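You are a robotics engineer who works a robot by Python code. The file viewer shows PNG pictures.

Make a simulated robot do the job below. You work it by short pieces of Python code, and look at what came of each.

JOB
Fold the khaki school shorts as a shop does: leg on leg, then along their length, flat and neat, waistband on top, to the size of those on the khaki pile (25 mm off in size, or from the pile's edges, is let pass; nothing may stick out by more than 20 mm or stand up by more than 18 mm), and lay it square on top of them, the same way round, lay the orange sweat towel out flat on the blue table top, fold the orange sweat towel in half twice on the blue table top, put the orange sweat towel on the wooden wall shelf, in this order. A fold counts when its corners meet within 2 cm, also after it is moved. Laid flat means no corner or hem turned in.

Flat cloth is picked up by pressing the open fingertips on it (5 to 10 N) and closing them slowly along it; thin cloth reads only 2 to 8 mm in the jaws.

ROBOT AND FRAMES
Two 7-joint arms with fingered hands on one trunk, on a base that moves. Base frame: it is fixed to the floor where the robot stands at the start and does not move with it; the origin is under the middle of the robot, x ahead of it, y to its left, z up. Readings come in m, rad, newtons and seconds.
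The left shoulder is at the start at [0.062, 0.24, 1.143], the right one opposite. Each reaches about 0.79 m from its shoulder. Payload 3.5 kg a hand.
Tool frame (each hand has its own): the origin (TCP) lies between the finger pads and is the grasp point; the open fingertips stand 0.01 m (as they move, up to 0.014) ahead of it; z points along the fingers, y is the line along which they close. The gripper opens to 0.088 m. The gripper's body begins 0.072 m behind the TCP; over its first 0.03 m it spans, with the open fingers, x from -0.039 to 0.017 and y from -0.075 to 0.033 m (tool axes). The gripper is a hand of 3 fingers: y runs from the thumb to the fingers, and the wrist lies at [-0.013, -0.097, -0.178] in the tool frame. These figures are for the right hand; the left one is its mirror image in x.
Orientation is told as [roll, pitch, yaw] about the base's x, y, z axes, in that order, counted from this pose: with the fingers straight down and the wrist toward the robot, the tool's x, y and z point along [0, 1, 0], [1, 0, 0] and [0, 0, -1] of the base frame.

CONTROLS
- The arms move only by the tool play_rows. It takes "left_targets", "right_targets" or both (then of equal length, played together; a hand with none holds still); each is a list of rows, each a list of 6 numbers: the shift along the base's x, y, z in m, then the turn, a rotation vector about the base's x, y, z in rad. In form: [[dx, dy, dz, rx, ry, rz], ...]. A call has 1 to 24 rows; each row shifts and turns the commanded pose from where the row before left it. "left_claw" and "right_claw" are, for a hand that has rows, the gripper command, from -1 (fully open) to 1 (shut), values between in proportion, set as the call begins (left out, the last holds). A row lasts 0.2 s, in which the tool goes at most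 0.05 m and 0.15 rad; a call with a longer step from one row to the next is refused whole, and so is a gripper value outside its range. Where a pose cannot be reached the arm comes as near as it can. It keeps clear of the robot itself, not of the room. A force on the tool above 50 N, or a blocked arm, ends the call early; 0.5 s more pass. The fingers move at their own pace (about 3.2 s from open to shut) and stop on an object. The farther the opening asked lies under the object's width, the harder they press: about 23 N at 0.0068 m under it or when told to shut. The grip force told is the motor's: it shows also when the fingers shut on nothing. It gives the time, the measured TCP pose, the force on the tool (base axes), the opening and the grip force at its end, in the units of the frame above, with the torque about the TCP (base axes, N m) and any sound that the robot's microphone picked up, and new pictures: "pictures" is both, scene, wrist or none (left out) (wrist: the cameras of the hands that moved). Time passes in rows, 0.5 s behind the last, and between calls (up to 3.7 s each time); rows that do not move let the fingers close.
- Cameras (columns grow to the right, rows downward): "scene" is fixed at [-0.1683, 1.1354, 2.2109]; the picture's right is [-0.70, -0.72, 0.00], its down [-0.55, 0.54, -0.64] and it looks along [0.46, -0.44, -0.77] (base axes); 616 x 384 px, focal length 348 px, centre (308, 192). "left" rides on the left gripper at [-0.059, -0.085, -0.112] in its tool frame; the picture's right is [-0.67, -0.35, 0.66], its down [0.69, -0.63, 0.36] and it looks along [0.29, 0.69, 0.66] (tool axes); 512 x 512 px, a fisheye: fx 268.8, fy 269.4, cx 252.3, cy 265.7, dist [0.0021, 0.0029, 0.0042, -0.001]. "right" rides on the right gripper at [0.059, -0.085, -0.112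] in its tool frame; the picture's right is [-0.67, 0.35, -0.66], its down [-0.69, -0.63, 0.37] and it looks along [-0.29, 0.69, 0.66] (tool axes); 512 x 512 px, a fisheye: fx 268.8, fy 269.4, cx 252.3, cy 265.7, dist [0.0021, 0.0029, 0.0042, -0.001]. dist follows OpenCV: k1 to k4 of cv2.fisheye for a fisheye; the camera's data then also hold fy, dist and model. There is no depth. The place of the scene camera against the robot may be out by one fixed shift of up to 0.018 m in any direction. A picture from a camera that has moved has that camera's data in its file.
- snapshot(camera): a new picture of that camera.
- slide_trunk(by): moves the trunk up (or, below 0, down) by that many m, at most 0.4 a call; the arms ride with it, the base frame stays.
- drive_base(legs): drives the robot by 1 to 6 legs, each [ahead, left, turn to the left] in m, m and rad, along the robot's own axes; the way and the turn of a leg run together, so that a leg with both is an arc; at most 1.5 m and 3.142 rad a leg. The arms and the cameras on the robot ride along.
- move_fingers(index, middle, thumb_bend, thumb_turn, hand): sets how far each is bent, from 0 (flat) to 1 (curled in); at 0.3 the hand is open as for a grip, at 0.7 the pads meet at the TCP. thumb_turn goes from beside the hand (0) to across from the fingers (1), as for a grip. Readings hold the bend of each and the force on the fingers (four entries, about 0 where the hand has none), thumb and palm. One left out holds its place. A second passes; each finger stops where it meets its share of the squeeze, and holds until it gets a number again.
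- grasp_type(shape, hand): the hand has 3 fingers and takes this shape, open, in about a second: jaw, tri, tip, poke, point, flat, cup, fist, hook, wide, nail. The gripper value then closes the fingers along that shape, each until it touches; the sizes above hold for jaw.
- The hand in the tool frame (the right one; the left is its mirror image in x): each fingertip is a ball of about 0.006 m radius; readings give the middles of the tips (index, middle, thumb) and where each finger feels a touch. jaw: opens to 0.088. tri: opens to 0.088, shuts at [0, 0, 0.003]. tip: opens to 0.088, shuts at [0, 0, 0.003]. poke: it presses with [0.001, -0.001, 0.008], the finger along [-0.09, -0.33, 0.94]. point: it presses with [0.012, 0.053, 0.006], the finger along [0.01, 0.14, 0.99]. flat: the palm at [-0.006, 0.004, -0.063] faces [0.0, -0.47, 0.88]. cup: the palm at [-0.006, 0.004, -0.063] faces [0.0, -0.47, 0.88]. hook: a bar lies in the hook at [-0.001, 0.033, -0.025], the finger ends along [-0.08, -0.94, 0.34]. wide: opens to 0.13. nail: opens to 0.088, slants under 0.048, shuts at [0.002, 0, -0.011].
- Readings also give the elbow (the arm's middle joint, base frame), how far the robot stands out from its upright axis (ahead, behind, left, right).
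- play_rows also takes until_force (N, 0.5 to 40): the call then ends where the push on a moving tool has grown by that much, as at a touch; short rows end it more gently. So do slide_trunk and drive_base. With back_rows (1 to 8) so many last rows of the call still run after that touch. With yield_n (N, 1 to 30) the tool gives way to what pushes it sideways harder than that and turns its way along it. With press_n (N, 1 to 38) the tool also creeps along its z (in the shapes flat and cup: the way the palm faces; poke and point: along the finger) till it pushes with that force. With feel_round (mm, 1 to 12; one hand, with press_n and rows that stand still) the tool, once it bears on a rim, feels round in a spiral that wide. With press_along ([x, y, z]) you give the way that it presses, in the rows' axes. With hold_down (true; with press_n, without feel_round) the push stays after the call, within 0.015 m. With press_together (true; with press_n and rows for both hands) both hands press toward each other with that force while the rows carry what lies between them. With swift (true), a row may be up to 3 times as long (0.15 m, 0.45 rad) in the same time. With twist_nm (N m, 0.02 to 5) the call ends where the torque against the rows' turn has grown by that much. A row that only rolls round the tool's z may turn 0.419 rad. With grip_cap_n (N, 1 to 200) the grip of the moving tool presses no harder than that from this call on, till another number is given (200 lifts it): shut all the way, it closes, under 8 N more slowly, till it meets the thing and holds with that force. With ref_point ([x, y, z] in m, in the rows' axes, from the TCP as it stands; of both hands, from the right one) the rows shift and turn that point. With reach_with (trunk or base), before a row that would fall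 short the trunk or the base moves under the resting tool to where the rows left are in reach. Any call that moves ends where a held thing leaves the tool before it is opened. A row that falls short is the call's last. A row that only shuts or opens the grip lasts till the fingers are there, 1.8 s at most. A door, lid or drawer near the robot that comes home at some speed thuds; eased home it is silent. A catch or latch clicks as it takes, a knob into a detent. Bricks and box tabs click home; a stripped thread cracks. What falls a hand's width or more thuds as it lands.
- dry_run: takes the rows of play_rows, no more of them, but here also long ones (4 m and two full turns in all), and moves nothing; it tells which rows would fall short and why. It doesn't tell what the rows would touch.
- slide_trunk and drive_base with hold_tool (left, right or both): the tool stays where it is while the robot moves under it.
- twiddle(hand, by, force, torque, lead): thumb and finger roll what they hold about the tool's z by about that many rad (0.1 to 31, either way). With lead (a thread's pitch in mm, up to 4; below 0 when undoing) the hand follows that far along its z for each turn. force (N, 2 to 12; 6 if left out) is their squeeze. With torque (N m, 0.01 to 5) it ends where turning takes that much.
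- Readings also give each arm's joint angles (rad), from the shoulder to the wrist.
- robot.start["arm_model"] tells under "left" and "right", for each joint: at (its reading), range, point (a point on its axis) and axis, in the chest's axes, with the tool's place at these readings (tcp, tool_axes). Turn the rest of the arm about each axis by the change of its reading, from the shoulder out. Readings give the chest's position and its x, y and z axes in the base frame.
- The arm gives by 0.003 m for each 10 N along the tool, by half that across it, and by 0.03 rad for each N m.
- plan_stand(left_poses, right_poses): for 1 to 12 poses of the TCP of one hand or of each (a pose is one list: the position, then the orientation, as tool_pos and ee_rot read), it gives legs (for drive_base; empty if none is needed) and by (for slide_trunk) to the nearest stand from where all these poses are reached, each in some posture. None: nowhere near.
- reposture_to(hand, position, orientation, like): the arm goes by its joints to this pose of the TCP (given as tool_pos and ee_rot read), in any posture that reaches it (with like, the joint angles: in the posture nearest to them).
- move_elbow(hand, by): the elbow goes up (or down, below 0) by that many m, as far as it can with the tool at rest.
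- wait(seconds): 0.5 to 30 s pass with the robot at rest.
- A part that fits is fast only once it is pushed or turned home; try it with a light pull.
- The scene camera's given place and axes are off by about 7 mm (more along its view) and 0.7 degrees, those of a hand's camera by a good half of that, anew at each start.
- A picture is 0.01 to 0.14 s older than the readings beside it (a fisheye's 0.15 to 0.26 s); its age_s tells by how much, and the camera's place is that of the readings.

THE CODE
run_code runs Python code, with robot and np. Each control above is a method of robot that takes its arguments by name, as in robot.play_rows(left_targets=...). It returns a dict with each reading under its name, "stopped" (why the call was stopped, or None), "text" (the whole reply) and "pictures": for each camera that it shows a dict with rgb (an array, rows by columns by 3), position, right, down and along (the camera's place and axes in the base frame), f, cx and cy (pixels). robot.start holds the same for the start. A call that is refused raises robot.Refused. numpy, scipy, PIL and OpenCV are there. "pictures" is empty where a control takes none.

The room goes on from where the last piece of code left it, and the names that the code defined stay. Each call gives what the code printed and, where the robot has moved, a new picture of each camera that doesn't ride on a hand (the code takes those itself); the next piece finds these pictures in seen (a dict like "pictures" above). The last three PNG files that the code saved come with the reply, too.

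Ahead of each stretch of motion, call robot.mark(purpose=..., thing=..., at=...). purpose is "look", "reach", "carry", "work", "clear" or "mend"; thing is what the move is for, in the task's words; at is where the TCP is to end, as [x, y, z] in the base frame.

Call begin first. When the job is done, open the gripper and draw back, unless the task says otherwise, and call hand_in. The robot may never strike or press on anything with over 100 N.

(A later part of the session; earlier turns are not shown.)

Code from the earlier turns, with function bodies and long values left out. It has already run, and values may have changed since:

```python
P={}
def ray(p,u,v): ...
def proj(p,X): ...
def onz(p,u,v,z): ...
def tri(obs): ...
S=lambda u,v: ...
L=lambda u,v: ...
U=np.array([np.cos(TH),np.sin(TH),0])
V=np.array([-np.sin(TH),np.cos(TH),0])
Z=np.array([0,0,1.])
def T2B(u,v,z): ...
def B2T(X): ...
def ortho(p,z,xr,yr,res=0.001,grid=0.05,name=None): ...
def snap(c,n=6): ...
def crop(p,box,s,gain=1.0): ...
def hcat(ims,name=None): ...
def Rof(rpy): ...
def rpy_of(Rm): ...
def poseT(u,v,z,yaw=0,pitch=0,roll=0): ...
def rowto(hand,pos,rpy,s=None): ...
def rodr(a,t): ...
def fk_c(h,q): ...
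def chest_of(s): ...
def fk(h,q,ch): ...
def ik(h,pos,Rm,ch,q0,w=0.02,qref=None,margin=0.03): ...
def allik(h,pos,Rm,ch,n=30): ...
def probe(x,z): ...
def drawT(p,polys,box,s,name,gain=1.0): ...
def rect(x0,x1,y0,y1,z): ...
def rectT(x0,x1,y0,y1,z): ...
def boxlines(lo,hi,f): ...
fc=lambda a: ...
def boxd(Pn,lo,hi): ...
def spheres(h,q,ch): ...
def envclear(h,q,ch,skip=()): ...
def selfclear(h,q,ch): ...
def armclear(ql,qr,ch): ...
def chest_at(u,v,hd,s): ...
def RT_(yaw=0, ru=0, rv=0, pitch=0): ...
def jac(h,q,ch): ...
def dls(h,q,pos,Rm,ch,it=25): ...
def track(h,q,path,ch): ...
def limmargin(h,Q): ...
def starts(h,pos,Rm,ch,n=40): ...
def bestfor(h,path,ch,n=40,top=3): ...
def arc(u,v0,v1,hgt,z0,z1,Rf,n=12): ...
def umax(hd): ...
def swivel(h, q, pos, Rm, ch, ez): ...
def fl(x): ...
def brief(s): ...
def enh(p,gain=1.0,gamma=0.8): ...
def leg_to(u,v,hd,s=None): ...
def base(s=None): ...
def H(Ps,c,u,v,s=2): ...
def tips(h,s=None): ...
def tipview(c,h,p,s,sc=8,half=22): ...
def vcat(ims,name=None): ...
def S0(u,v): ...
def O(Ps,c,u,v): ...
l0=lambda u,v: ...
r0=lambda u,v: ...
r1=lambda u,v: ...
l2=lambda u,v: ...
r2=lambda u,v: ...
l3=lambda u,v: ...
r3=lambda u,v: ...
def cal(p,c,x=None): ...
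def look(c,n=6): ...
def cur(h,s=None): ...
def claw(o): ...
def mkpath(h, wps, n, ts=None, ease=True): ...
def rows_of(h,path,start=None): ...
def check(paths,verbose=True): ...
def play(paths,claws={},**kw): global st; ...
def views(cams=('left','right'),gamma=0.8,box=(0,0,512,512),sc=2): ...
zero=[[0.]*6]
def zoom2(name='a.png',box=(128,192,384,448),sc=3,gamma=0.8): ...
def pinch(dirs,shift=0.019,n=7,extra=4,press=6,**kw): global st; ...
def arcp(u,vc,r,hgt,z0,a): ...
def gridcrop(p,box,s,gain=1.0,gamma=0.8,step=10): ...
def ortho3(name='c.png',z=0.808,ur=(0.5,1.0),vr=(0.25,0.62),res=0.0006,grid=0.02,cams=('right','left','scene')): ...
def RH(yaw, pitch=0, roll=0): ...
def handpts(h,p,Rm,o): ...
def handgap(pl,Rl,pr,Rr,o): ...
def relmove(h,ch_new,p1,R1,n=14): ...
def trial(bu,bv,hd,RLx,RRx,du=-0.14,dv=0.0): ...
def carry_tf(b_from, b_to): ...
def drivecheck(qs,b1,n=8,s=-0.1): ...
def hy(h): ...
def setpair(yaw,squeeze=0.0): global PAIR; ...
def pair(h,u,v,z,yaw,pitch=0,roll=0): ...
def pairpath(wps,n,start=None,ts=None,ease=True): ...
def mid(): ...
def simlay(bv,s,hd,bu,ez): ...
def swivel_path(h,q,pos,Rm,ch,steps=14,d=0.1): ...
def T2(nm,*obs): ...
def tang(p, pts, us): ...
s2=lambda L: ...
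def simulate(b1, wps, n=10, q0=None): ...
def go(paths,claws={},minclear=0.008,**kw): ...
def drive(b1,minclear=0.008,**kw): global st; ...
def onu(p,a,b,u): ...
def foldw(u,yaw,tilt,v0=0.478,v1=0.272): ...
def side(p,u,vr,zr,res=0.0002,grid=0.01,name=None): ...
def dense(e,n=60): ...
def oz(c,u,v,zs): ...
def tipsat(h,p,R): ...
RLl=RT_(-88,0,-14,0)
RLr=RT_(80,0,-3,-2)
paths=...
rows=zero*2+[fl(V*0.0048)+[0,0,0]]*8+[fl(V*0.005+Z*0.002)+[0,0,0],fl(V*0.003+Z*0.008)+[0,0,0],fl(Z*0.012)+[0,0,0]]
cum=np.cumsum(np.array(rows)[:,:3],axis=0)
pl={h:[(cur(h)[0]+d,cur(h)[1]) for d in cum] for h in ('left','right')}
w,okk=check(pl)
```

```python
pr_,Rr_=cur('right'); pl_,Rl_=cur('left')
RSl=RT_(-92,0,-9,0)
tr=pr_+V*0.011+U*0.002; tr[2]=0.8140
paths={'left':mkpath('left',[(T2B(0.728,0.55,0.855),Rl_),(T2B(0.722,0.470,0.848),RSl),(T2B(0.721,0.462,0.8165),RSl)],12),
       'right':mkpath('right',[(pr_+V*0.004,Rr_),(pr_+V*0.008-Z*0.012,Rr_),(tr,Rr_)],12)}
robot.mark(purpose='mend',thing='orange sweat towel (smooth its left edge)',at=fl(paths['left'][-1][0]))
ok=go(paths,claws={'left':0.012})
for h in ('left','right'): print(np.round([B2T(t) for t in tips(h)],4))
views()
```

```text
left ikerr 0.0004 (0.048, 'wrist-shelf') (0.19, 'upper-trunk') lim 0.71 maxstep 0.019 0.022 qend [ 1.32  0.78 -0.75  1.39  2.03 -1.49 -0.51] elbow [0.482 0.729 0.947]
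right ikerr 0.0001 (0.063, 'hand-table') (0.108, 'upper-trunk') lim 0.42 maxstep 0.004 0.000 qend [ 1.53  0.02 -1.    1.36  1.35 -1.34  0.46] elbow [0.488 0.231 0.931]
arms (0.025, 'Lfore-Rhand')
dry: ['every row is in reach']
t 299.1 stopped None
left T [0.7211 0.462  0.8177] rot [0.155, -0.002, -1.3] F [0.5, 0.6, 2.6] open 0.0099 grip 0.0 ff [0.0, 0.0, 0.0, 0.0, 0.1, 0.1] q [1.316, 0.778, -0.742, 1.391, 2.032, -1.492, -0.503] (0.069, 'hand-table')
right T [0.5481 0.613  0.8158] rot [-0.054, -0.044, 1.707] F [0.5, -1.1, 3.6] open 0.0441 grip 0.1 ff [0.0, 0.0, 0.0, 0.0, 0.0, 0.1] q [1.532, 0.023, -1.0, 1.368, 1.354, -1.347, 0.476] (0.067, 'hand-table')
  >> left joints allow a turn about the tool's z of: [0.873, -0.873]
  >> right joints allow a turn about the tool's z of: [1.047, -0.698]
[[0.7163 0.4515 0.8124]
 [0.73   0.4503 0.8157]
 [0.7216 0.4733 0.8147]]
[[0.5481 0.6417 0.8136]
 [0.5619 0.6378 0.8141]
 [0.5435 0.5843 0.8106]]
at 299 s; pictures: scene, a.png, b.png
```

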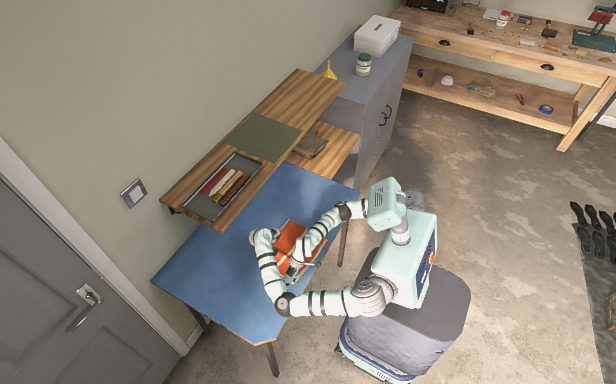

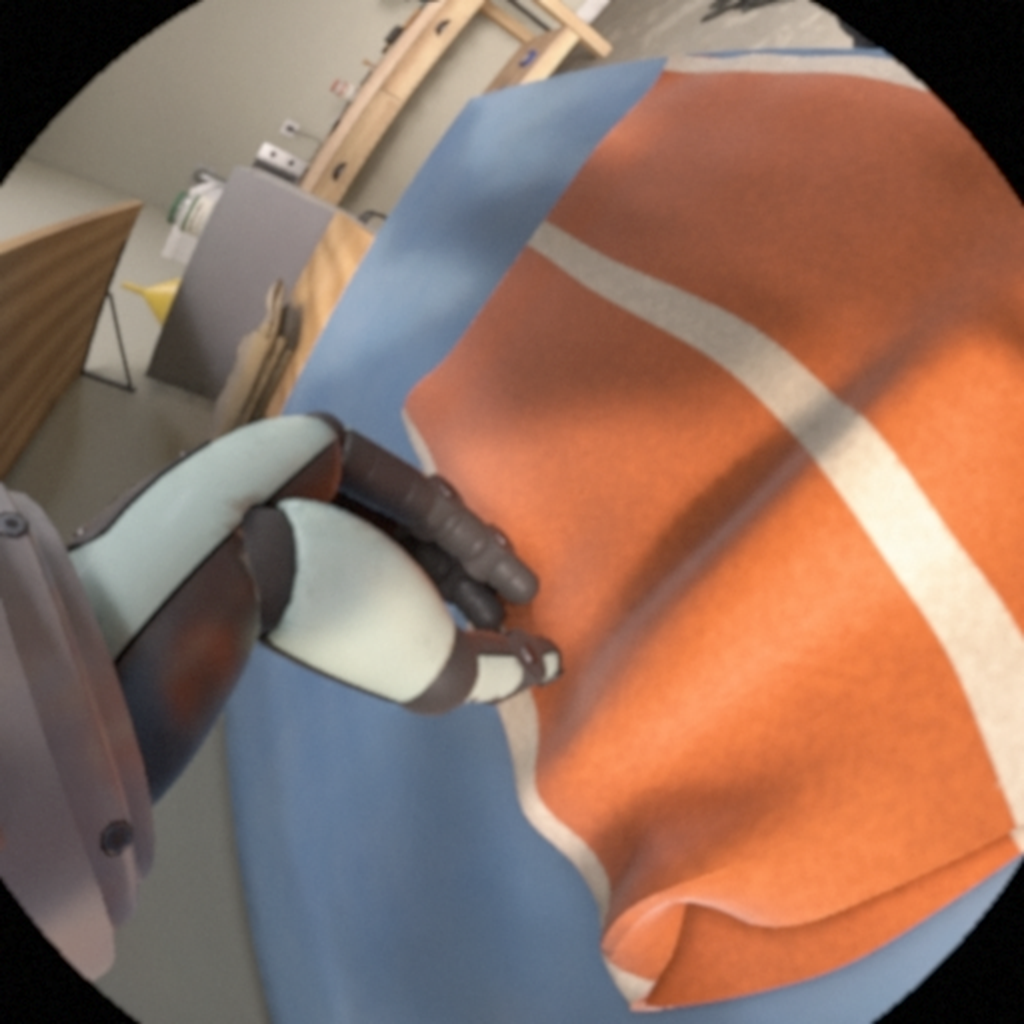

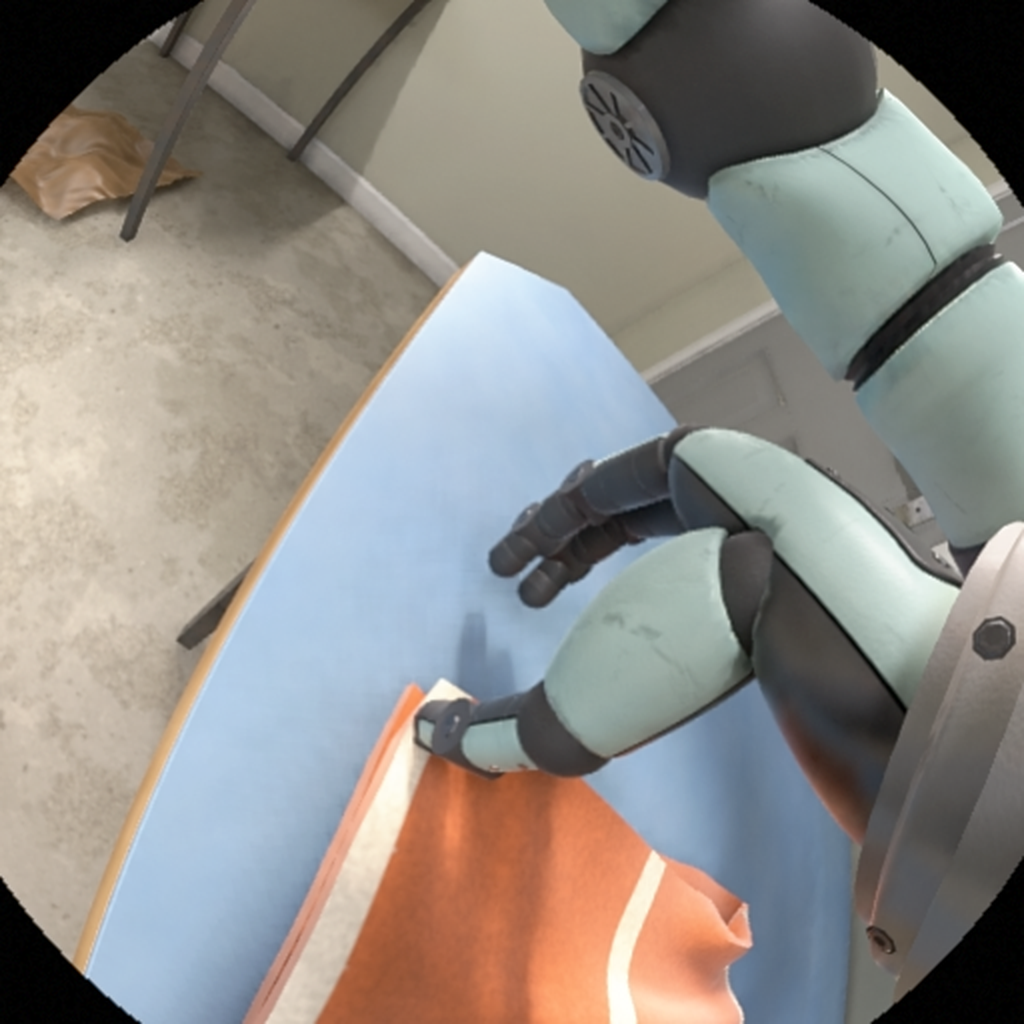

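```python
pl_,Rl_=cur('left'); yl=Rl_[:,1]; d=-yl*0.039/14; d[2]=-0.0001
rows=[fl(d-Z*0.001)+[0,0,0]]*2+[fl(d)+[0,0,0]]*12+zero
st=robot.play_rows(left_targets=rows,left_claw=-1.0); brief(st)
print(np.round([B2T(t) for t in tips('left')],4))
views()
```

```text
t 302.6 stopped None
left T [0.723  0.5009 0.8146] rot [0.155, -0.005, -1.3] F [0.1, 1.6, 6.5] open 0.0795 grip 0.1 ff [0.0, 0.1, 0.1, 0.0, 0.0, 0.1] q [1.272, 0.843, -0.705, 1.384, 2.087, -1.52, -0.572] (0.065, 'hand-table')
right T [0.5482 0.6132 0.8158] rot [-0.054, -0.044, 1.707] F [1.3, -0.5, 3.1] open 0.0432 grip 0.2 ff [0.0, 0.0, 0.0, 0.0, 0.1, 0.0] q [1.532, 0.023, -0.998, 1.368, 1.354, -1.346, 0.475] (0.068, 'hand-table')
  >> left joints allow a turn about the tool's z of: [1.222, -1.047]
[[0.7171 0.4524 0.8113]
 [0.731  0.4509 0.8133]
 [0.7252 0.5481 0.8141]]
at 306 s; pictures: scene, a.png, b.png
```

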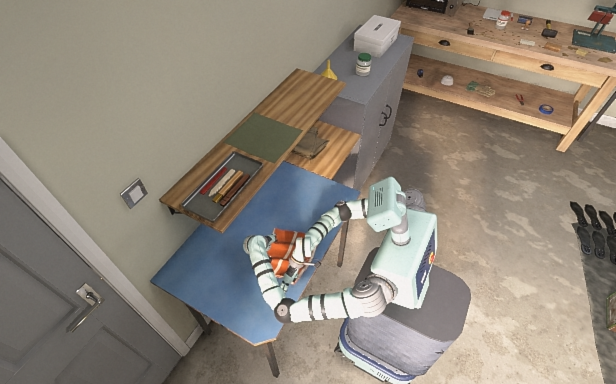

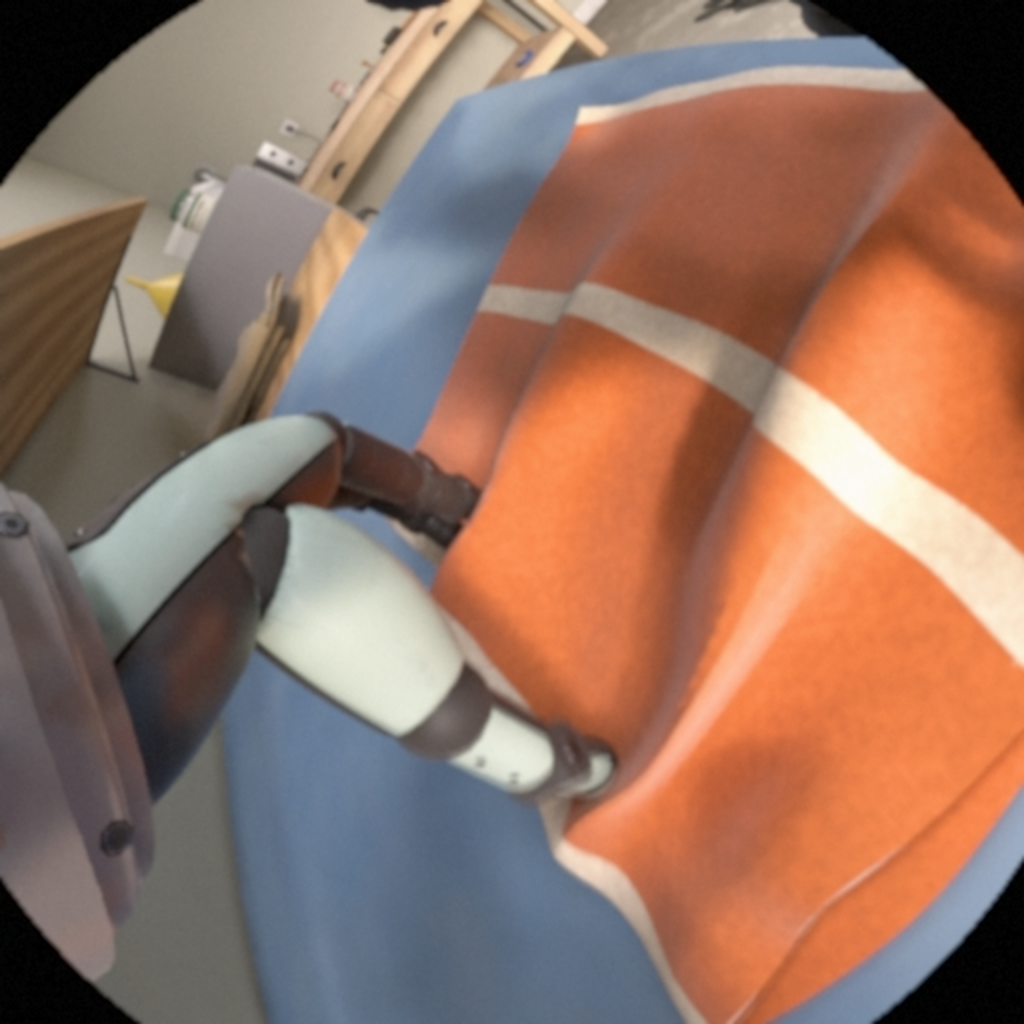

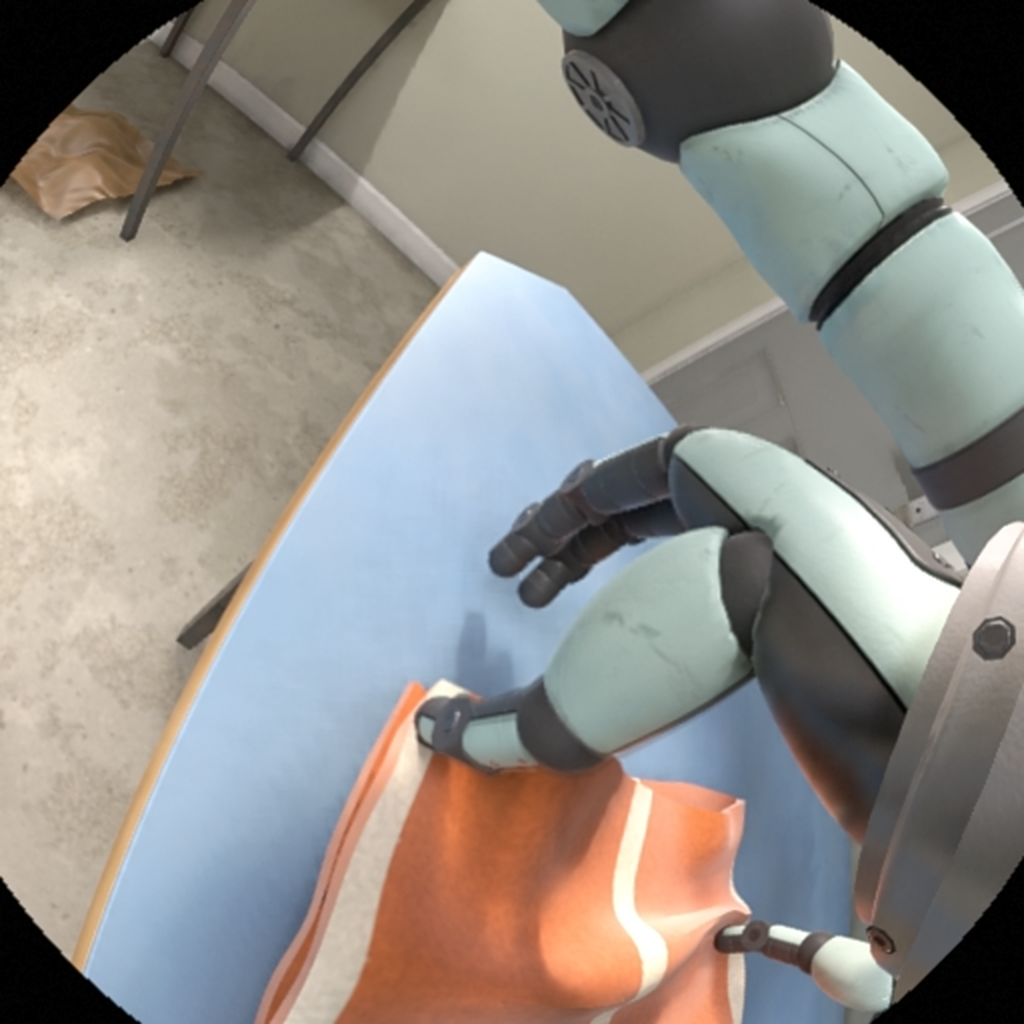

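```python
P['scene']=look('scene',8)
ortho3('c.png',0.808,(0.47,0.82),(0.30,0.68),res=0.0006,grid=0.02)
gridcrop(P['scene'],(235,205,335,305),9).save('a.png')
```

```text
at 311 s; pictures: c.png, a.png
```

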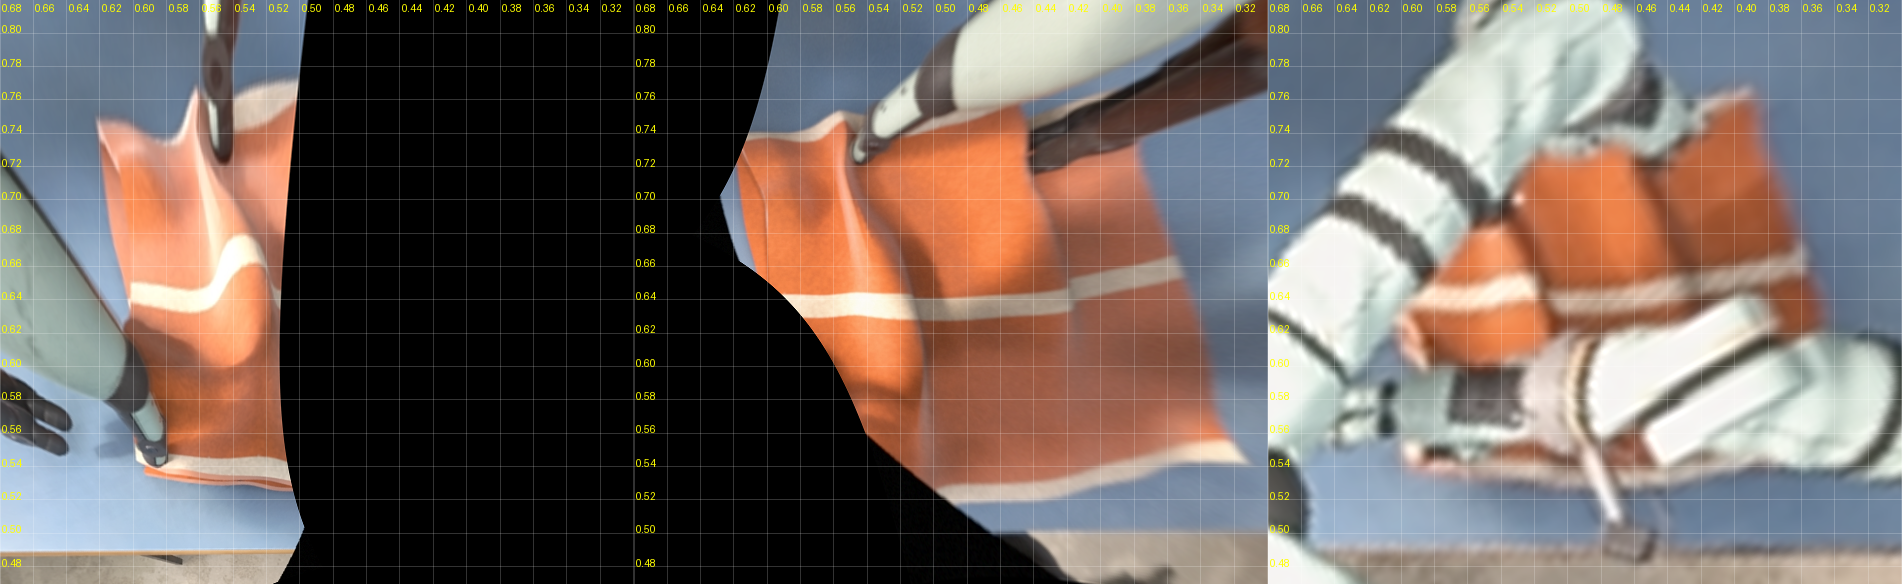

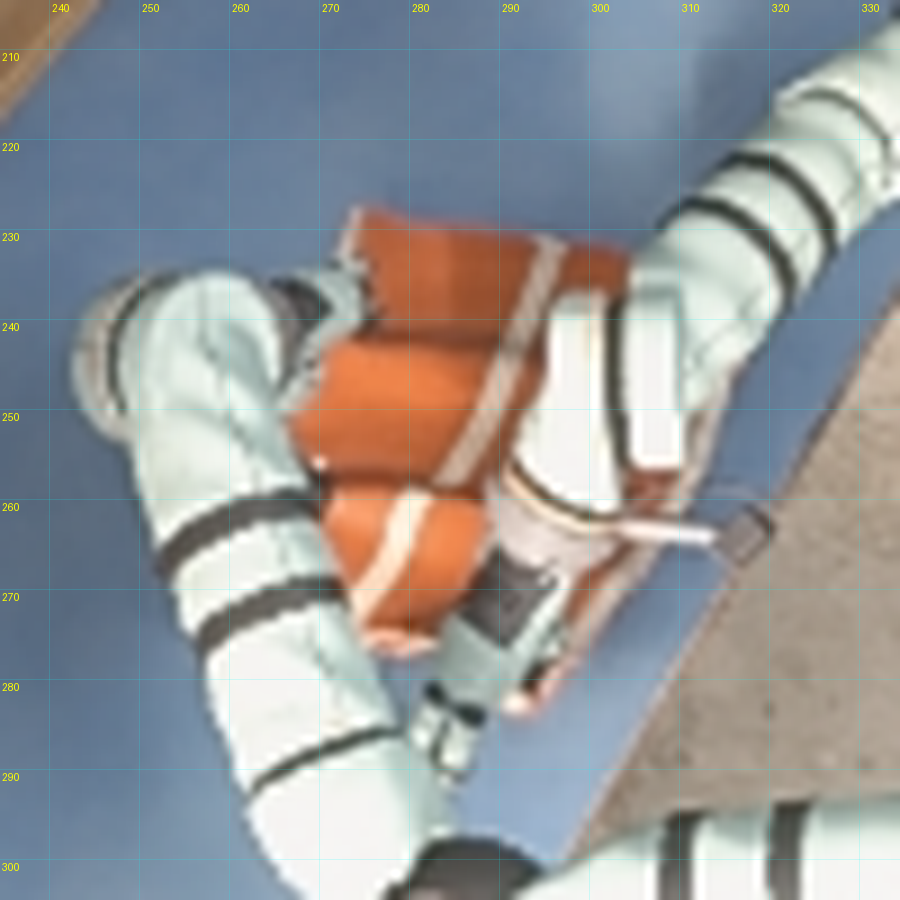

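```python
pr_,Rr_=cur('right'); pl_,Rl_=cur('left')
paths={'left':mkpath('left',[(pl_+Z*0.025,Rl_),(pl_+Z*0.055+V*0.06,RT_(-90,0,-14,0))],8),
       'right':mkpath('right',[(pr_+Z*0.02-V*0.005,Rr_),(T2B(0.555,0.45,0.875),RT_(84,0,-3,-2))],8)}
robot.mark(purpose='clear',thing='orange sweat towel',at=fl(paths['left'][-1][0]))
ok=go(paths,claws={'left':0.05})
views()
ortho3('c.png',0.808,(0.47,0.82),(0.30,0.68),res=0.0006,grid=0.02)
```

```text
left ikerr 0.0004 (0.046, 'wrist-shelf') (0.197, 'upper-trunk') lim 0.70 maxstep 0.016 0.020 qend [ 1.25  1.02 -0.61  1.47  2.16 -1.55 -0.59] elbow [0.448 0.791 0.973]
right ikerr 0.0004 (0.077, 'fore-table') (0.109, 'upper-trunk') lim 0.43 maxstep 0.033 0.012 qend [ 1.43  0.5  -0.85  1.89  1.69 -1.54  0.48] elbow [0.507 0.082 0.943]
arms (0.034, 'Lfore-Rfing')
dry: ['every row is in reach']
t 314.1 stopped None
left T [0.7232 0.5614 0.869 ] rot [0.246, 0.002, -1.267] F [0.5, -0.2, 1.8] open 0.051 grip 0.0 ff [0.1, 0.0, 0.0, 0.1, 0.1, 0.1] q [1.25, 1.019, -0.613, 1.487, 2.159, -1.552, -0.586] (0.049, 'wrist-shelf')
right T [0.5552 0.4498 0.8736] rot [-0.054, -0.044, 1.766] F [-0.6, 1.6, 0.9] open 0.0432 grip 0.1 ff [0.1, 0.0, 0.1, 0.1, 0.0, 0.1] q [1.424, 0.51, -0.846, 1.902, 1.677, -1.538, 0.492] (0.082, 'upper-table')
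  >> left joints allow a turn about the tool's z of: [3.491, -2.443]
  >> right joints allow a turn about the tool's z of: [1.745, -1.571]
at 314 s; pictures: scene, a.png, b.png, c.png
```

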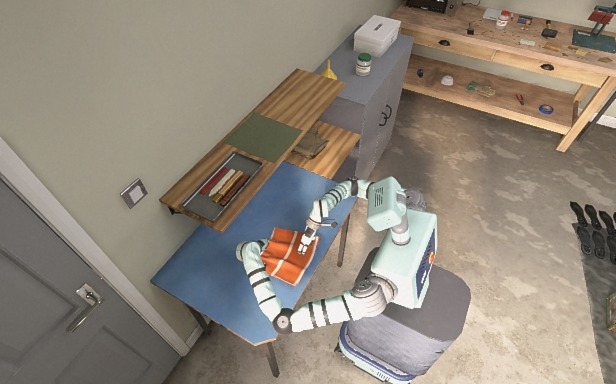

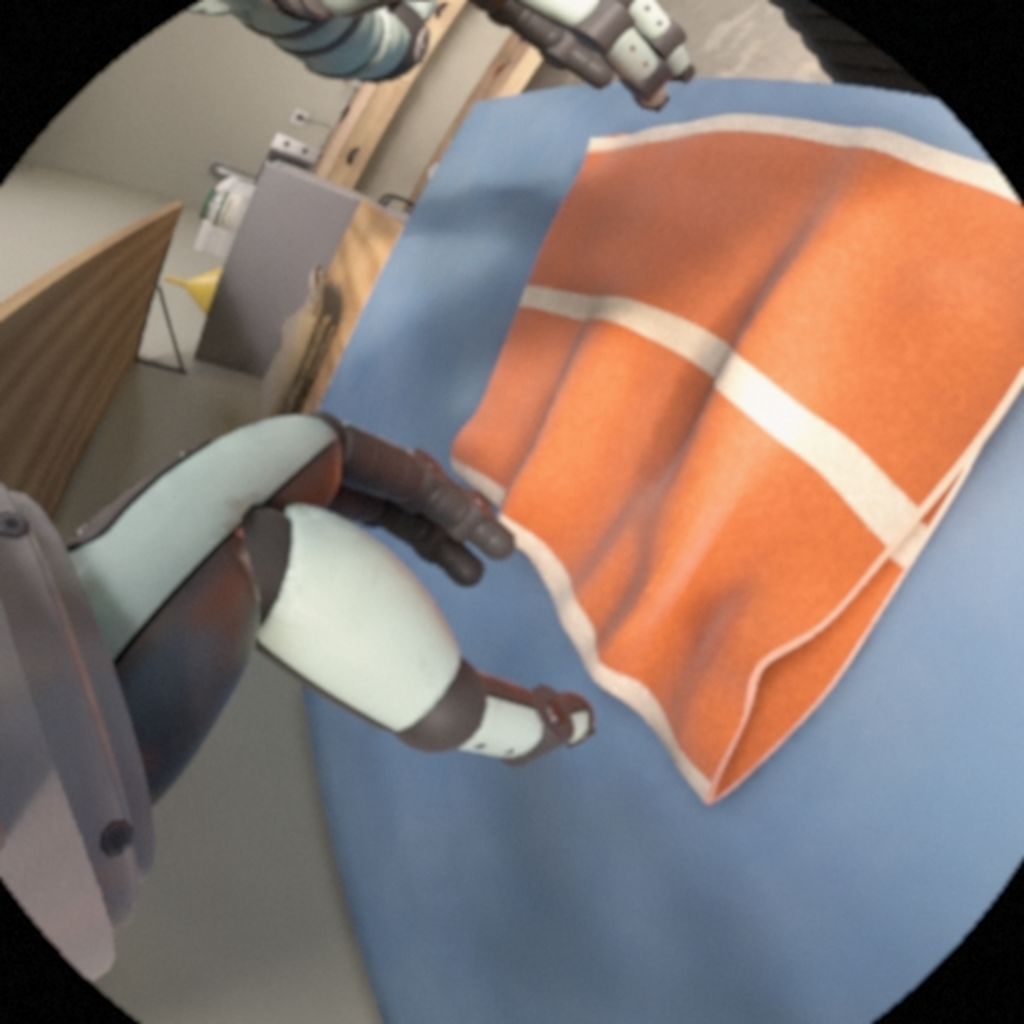

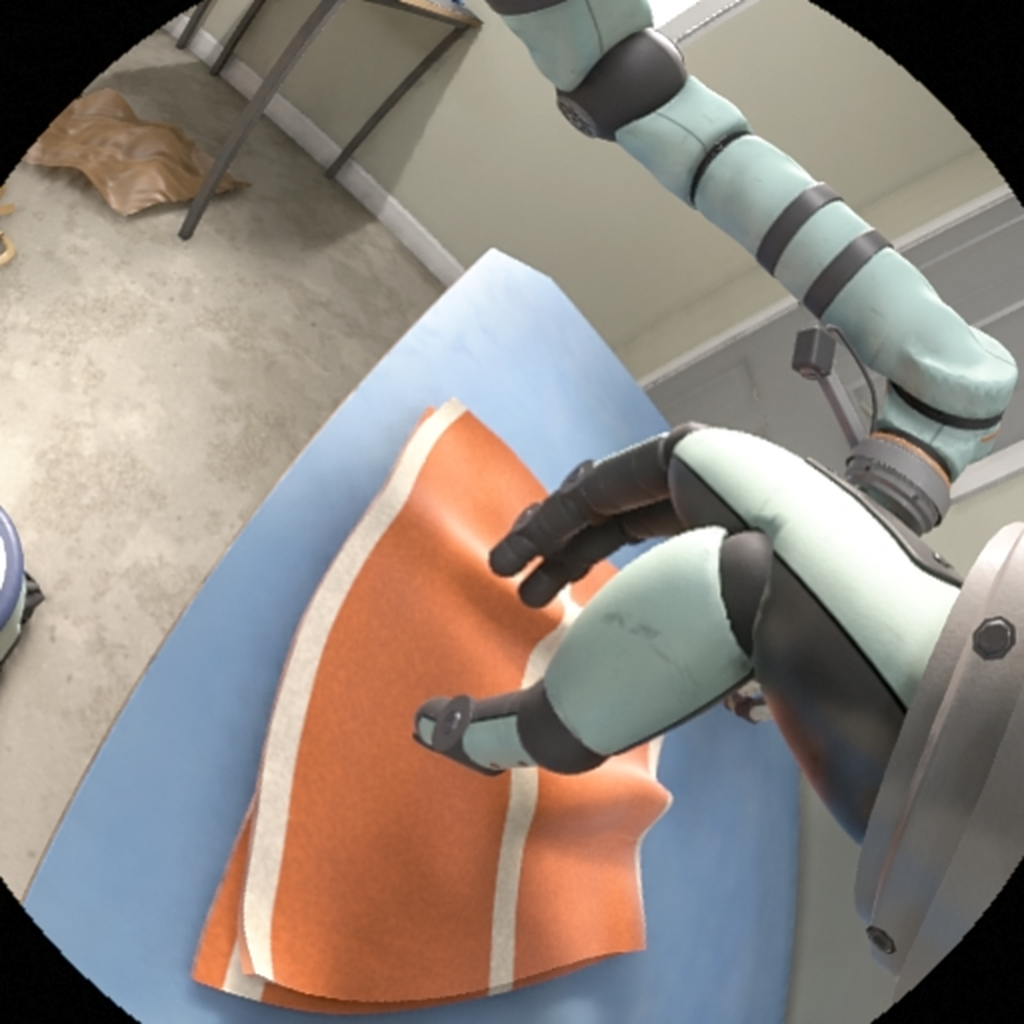

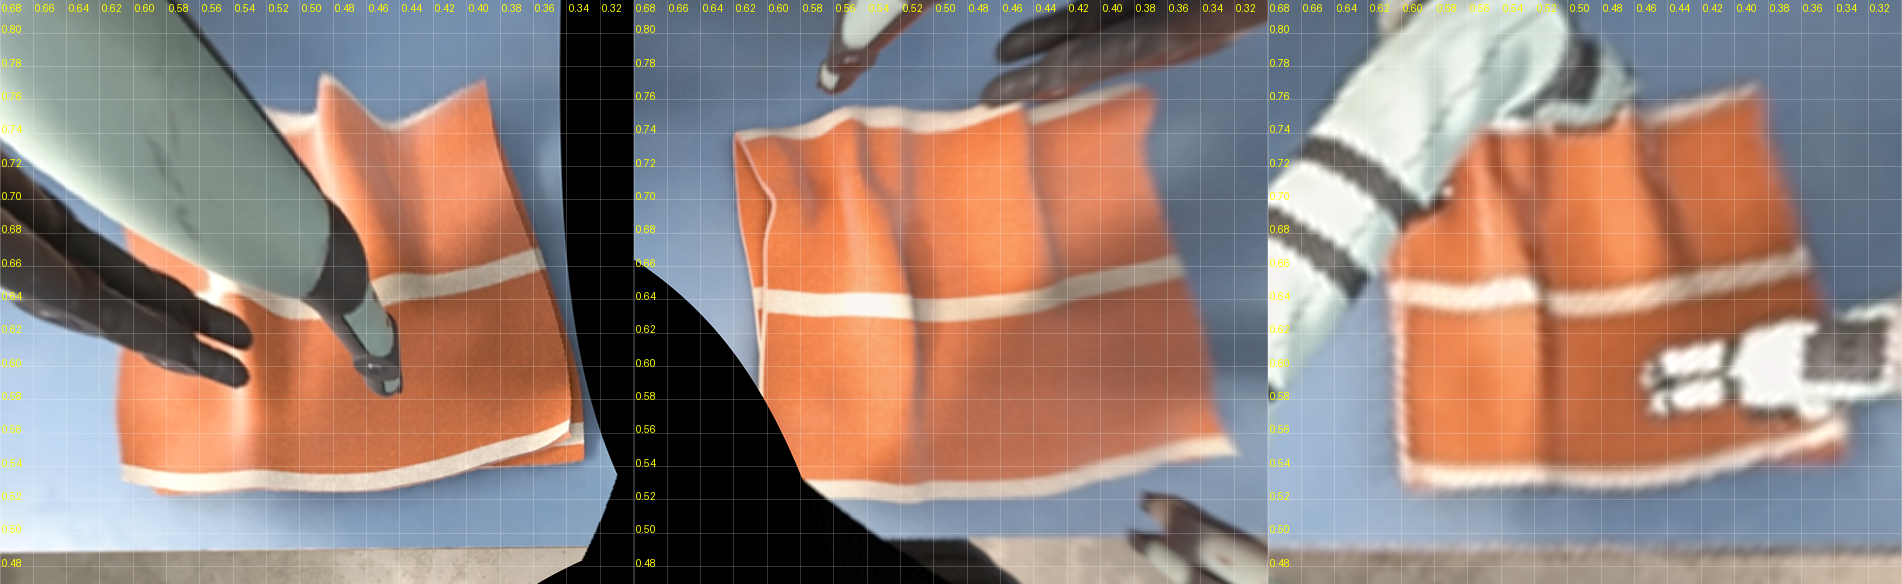

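```python
X=T2('hump A far edge',H(P,'left',500,514),H(P,'right',670,797))
X=T2('far right corner',H(P,'left',453,458),H(P,'right',645,948))
X=T2('near right top corner',H(P,'left',590,138),H(P,'right',243,968))
X=T2('mid stripe right',H(P,'left',520,308),H(P,'right',512,988))
X=T2('mid stripe on ridge B',H(P,'left',728,352),H(P,'right',560,596))
oz('left',299,340,(0.81,0.82,0.83))
oz('left',355,401,(0.805,0.81,0.82))
oz('right',96,489,(0.804,)); oz('right',213,205,(0.804,)); oz('right',227,199,(0.808,0.812,0.816))
hcat([gridcrop(P['scene'],(250,215,325,290),10),gridcrop(P['left'],(215,210,385,410),5)],'a.png')
```

```text
hump A far edge [0.741 0.473 0.827] [0.0006 0.0006]
far right corner [0.761 0.389 0.814] [0.0001 0.0001]
near right top corner [0.554 0.341 0.818] [0.0006 0.0006]
mid stripe right [0.669 0.358 0.809] [0.0012 0.0012]
mid stripe on ridge B [0.627 0.53  0.826] [0.0048 0.0048]
left (299, 340) [(np.float64(0.7527), np.float64(0.5569), np.float64(0.81)), (np.float64(0.7454), np.float64(0.5628), np.float64(0.82)), (np.float64(0.738), np.float64(0.5687), np.float64(0.83))]
left (355, 401) [(np.float64(0.7413), np.float64(0.6194), np.float64(0.805)), (np.float64(0.7381), np.float64(0.6202), np.float64(0.81)), (np.float64(0.7317), np.float64(0.6219), np.float64(0.82))]
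right (96, 489) [(np.float64(0.5459), np.float64(0.329), np.float64(0.804))]
right (213, 205) [(np.float64(0.5248), np.float64(0.5866), np.float64(0.804))]
right (227, 199) [(np.float64(0.5328), np.float64(0.6057), np.float64(0.808)), (np.float64(0.5317), np.float64(0.6002), np.float64(0.812)), (np.float64(0.5305), np.float64(0.5946), np.float64(0.816))]
at 314 s; pictures: a.png
```

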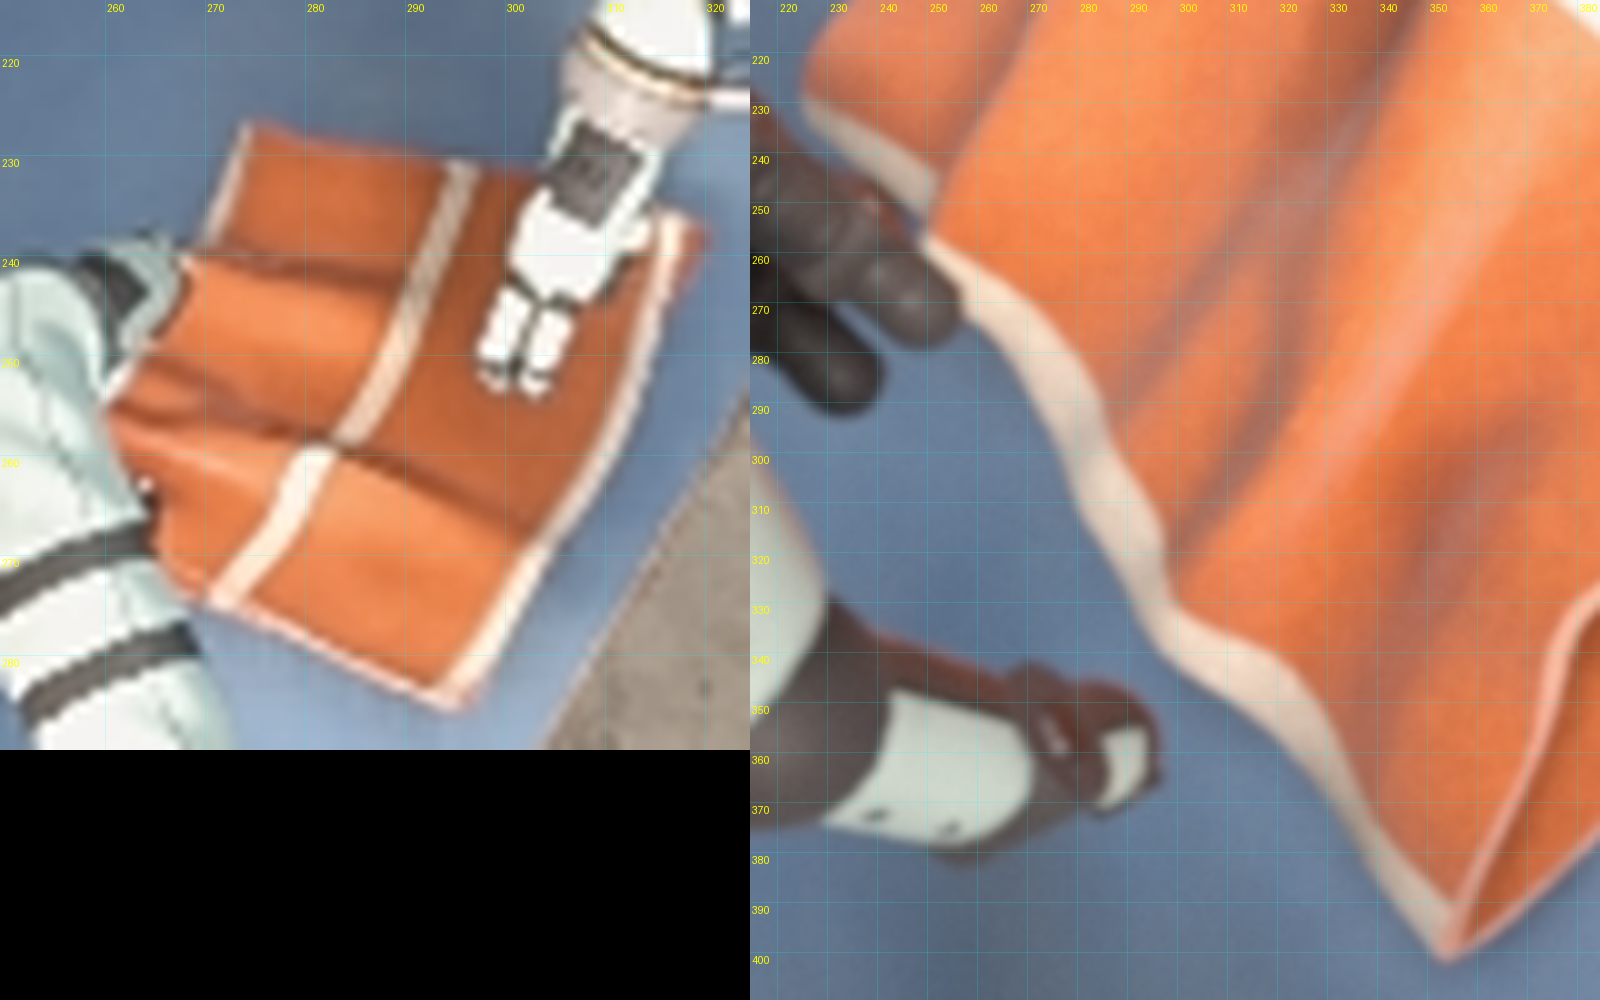

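```python
brief(st)
pr_,Rr_=cur('right'); pl_,Rl_=cur('left')
RAl=RT_(-86,0,-7,0); RAr=RT_(90,0,-5,-1)
tl=T2B(0.719,0.600,0.8150); tr=T2B(0.735,0.417,0.8148)
paths={'left':mkpath('left',[(T2B(0.720,0.597,0.855),RAl),(T2B(0.719,0.600,0.835),RAl),(tl,RAl)],13,ts=[0.5,0.78,1.0]),
       'right':mkpath('right',[(T2B(0.68,0.418,0.866),RAr),(T2B(0.734,0.416,0.840),RAr),(tr,RAr)],13,ts=[0.45,0.78,1.0])}
robot.mark(purpose='mend',thing='orange sweat towel (draw its far edge straight)',at=fl(tr))
ok=go(paths,claws={'left':0.013,'right':0.020})
for h in ('left','right'): print(np.round([B2T(t) for t in tips(h)],4))
views()
```

```text
t 314.1 stopped None
left T [0.7232 0.5614 0.869 ] rot [0.246, 0.002, -1.267] F [0.5, -0.2, 1.8] open 0.051 grip 0.0 ff [0.1, 0.0, 0.0, 0.1, 0.1, 0.1] q [1.25, 1.019, -0.613, 1.487, 2.159, -1.552, -0.586] (0.049, 'wrist-shelf')
right T [0.5552 0.4498 0.8736] rot [-0.054, -0.044, 1.766] F [-0.6, 1.6, 0.9] open 0.0432 grip 0.1 ff [0.1, 0.0, 0.1, 0.1, 0.0, 0.1] q [1.424, 0.51, -0.846, 1.902, 1.677, -1.538, 0.492] (0.082, 'upper-table')
  >> left joints allow a turn about the tool's z of: [3.491, -2.443]
  >> right joints allow a turn about the tool's z of: [1.745, -1.571]
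left ikerr 0.0002 (0.047, 'wrist-shelf') (0.213, 'upper-trunk') lim 0.59 maxstep 0.008 0.028 qend [ 1.16  1.02 -0.62  1.36  2.21 -1.56 -0.65] elbow [0.436 0.797 0.955]
right ikerr 0.0002 (0.04, 'wrist-shelf') (0.142, 'upper-trunk') lim 0.67 maxstep 0.025 0.026 qend [ 1.49  0.32 -0.71  0.98  1.82 -1.5  -0.42] elbow [0.512 0.138 0.948]
arms (0.079, 'Lfing-Rfing')
dry: ['every row is in reach']
t 317.2 stopped None
left T [0.7186 0.5997 0.8159] rot [0.122, -0.007, -1.199] F [-0.2, 2.0, 4.3] open 0.0116 grip 0.0 ff [0.1, 0.0, 0.0, 0.0, 0.1, 0.1] q [1.164, 1.018, -0.62, 1.37, 2.21, -1.567, -0.639] (0.067, 'hand-table')
right T [0.735  0.4169 0.8159] rot [-0.091, -0.01, 1.878] F [0.7, 0.7, 4.4] open 0.0197 grip 0.1 ff [0.0, 0.0, 0.0, 0.1, 0.0, 0.1] q [1.487, 0.328, -0.709, 1.002, 1.822, -1.511, -0.407] (0.062, 'wrist-shelf')
  >> left joints allow a turn about the tool's z of: [3.491, -2.618]
  >> right joints allow a turn about the tool's z of: [2.618, -0.349]
[[0.7147 0.5883 0.8119]
 [0.7281 0.5877 0.8138]
 [0.7179 0.6128 0.8128]]
[[0.7307 0.4319 0.8124]
 [0.7438 0.4323 0.8145]
 [0.7362 0.3995 0.8129]]
at 317 s; pictures: scene, a.png, b.png
```

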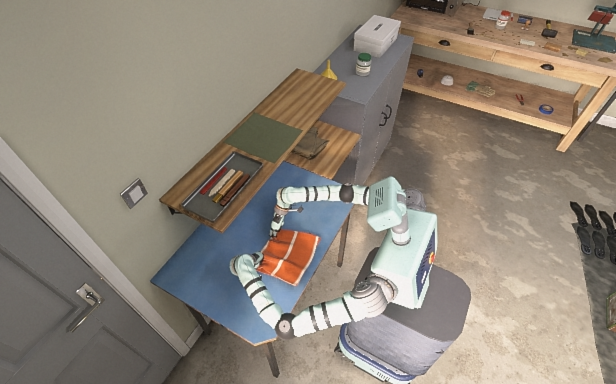

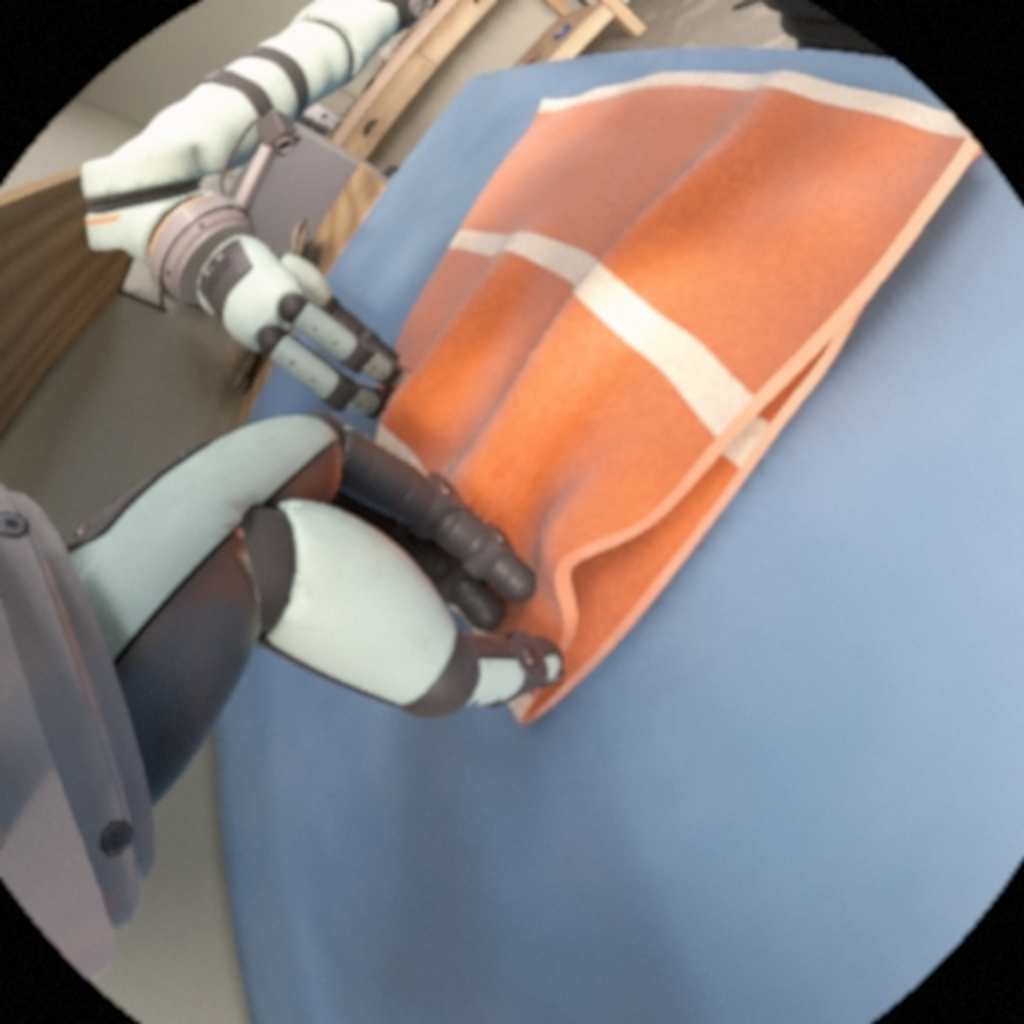

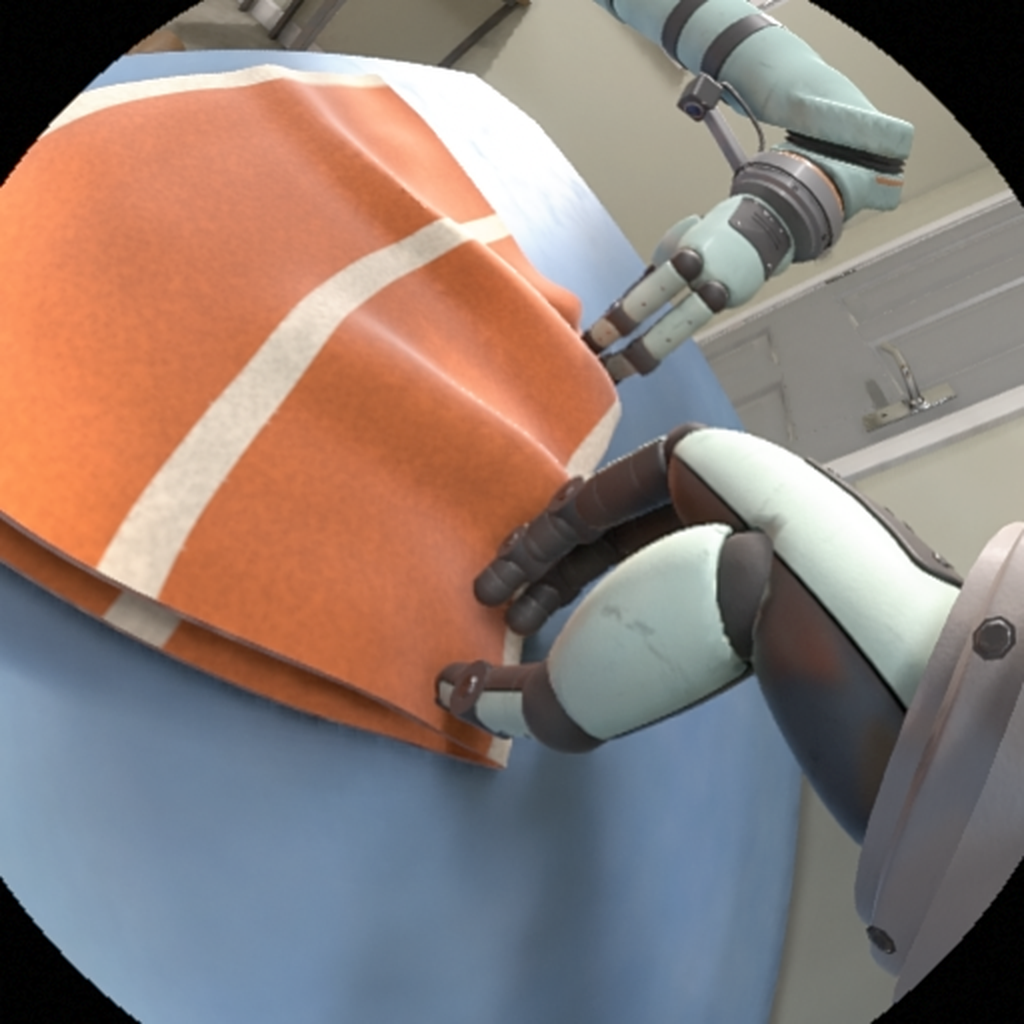

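```python
pr_,Rr_=cur('right'); pl_,Rl_=cur('left')
paths={'left':mkpath('left',[(pl_-Z*0.002,Rl_),(pl_-Z*0.002+U*0.001,Rl_)],8,ts=[0.15,1.0]),
       'right':mkpath('right',[(pr_-Z*0.002,Rr_),(pr_-Z*0.002-V*0.032+U*0.003,Rr_)],8,ts=[0.15,1.0])}
ok=go(paths)
views()
ortho3('c.png',0.808,(0.47,0.82),(0.30,0.68),res=0.0006,grid=0.02)
```

```text
left ikerr 0.0002 (0.062, 'hand-table') (0.214, 'upper-trunk') lim 0.65 maxstep 0.001 0.000 qend [ 1.16  1.01 -0.62  1.35  2.21 -1.57 -0.66] elbow [0.436 0.796 0.955]
right ikerr 0.0001 (0.063, 'hand-table') (0.142, 'upper-trunk') lim 0.72 maxstep 0.008 0.000 qend [ 1.45  0.39 -0.69  1.04  1.85 -1.54 -0.43] elbow [0.51  0.115 0.943]
arms (0.08, 'Lfing-Rfing')
dry: ['every row is in reach']
t 319.3 stopped None
left T [0.7195 0.6001 0.814 ] rot [0.122, -0.007, -1.197] F [1.2, 1.2, 6.8] open 0.0099 grip 1.8 ff [0.0, 0.1, 0.0, 0.0, 0.0, 0.1] q [1.164, 1.014, -0.62, 1.361, 2.208, -1.567, -0.644] (0.066, 'hand-table')
right T [0.7375 0.3862 0.8149] rot [-0.092, -0.014, 1.878] F [-0.2, 1.5, 6.1] open 0.0183 grip 2.3 ff [0.0, 0.0, 0.0, 0.0, 0.0, 0.0] q [1.447, 0.396, -0.688, 1.059, 1.854, -1.543, -0.417] (0.062, 'wrist-shelf')
  >> left joints allow a turn about the tool's z of: [3.491, -2.618]
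  >> right joints allow a turn about the tool's z of: [2.793, -0.524]
at 319 s; pictures: scene, a.png, b.png, c.png
```

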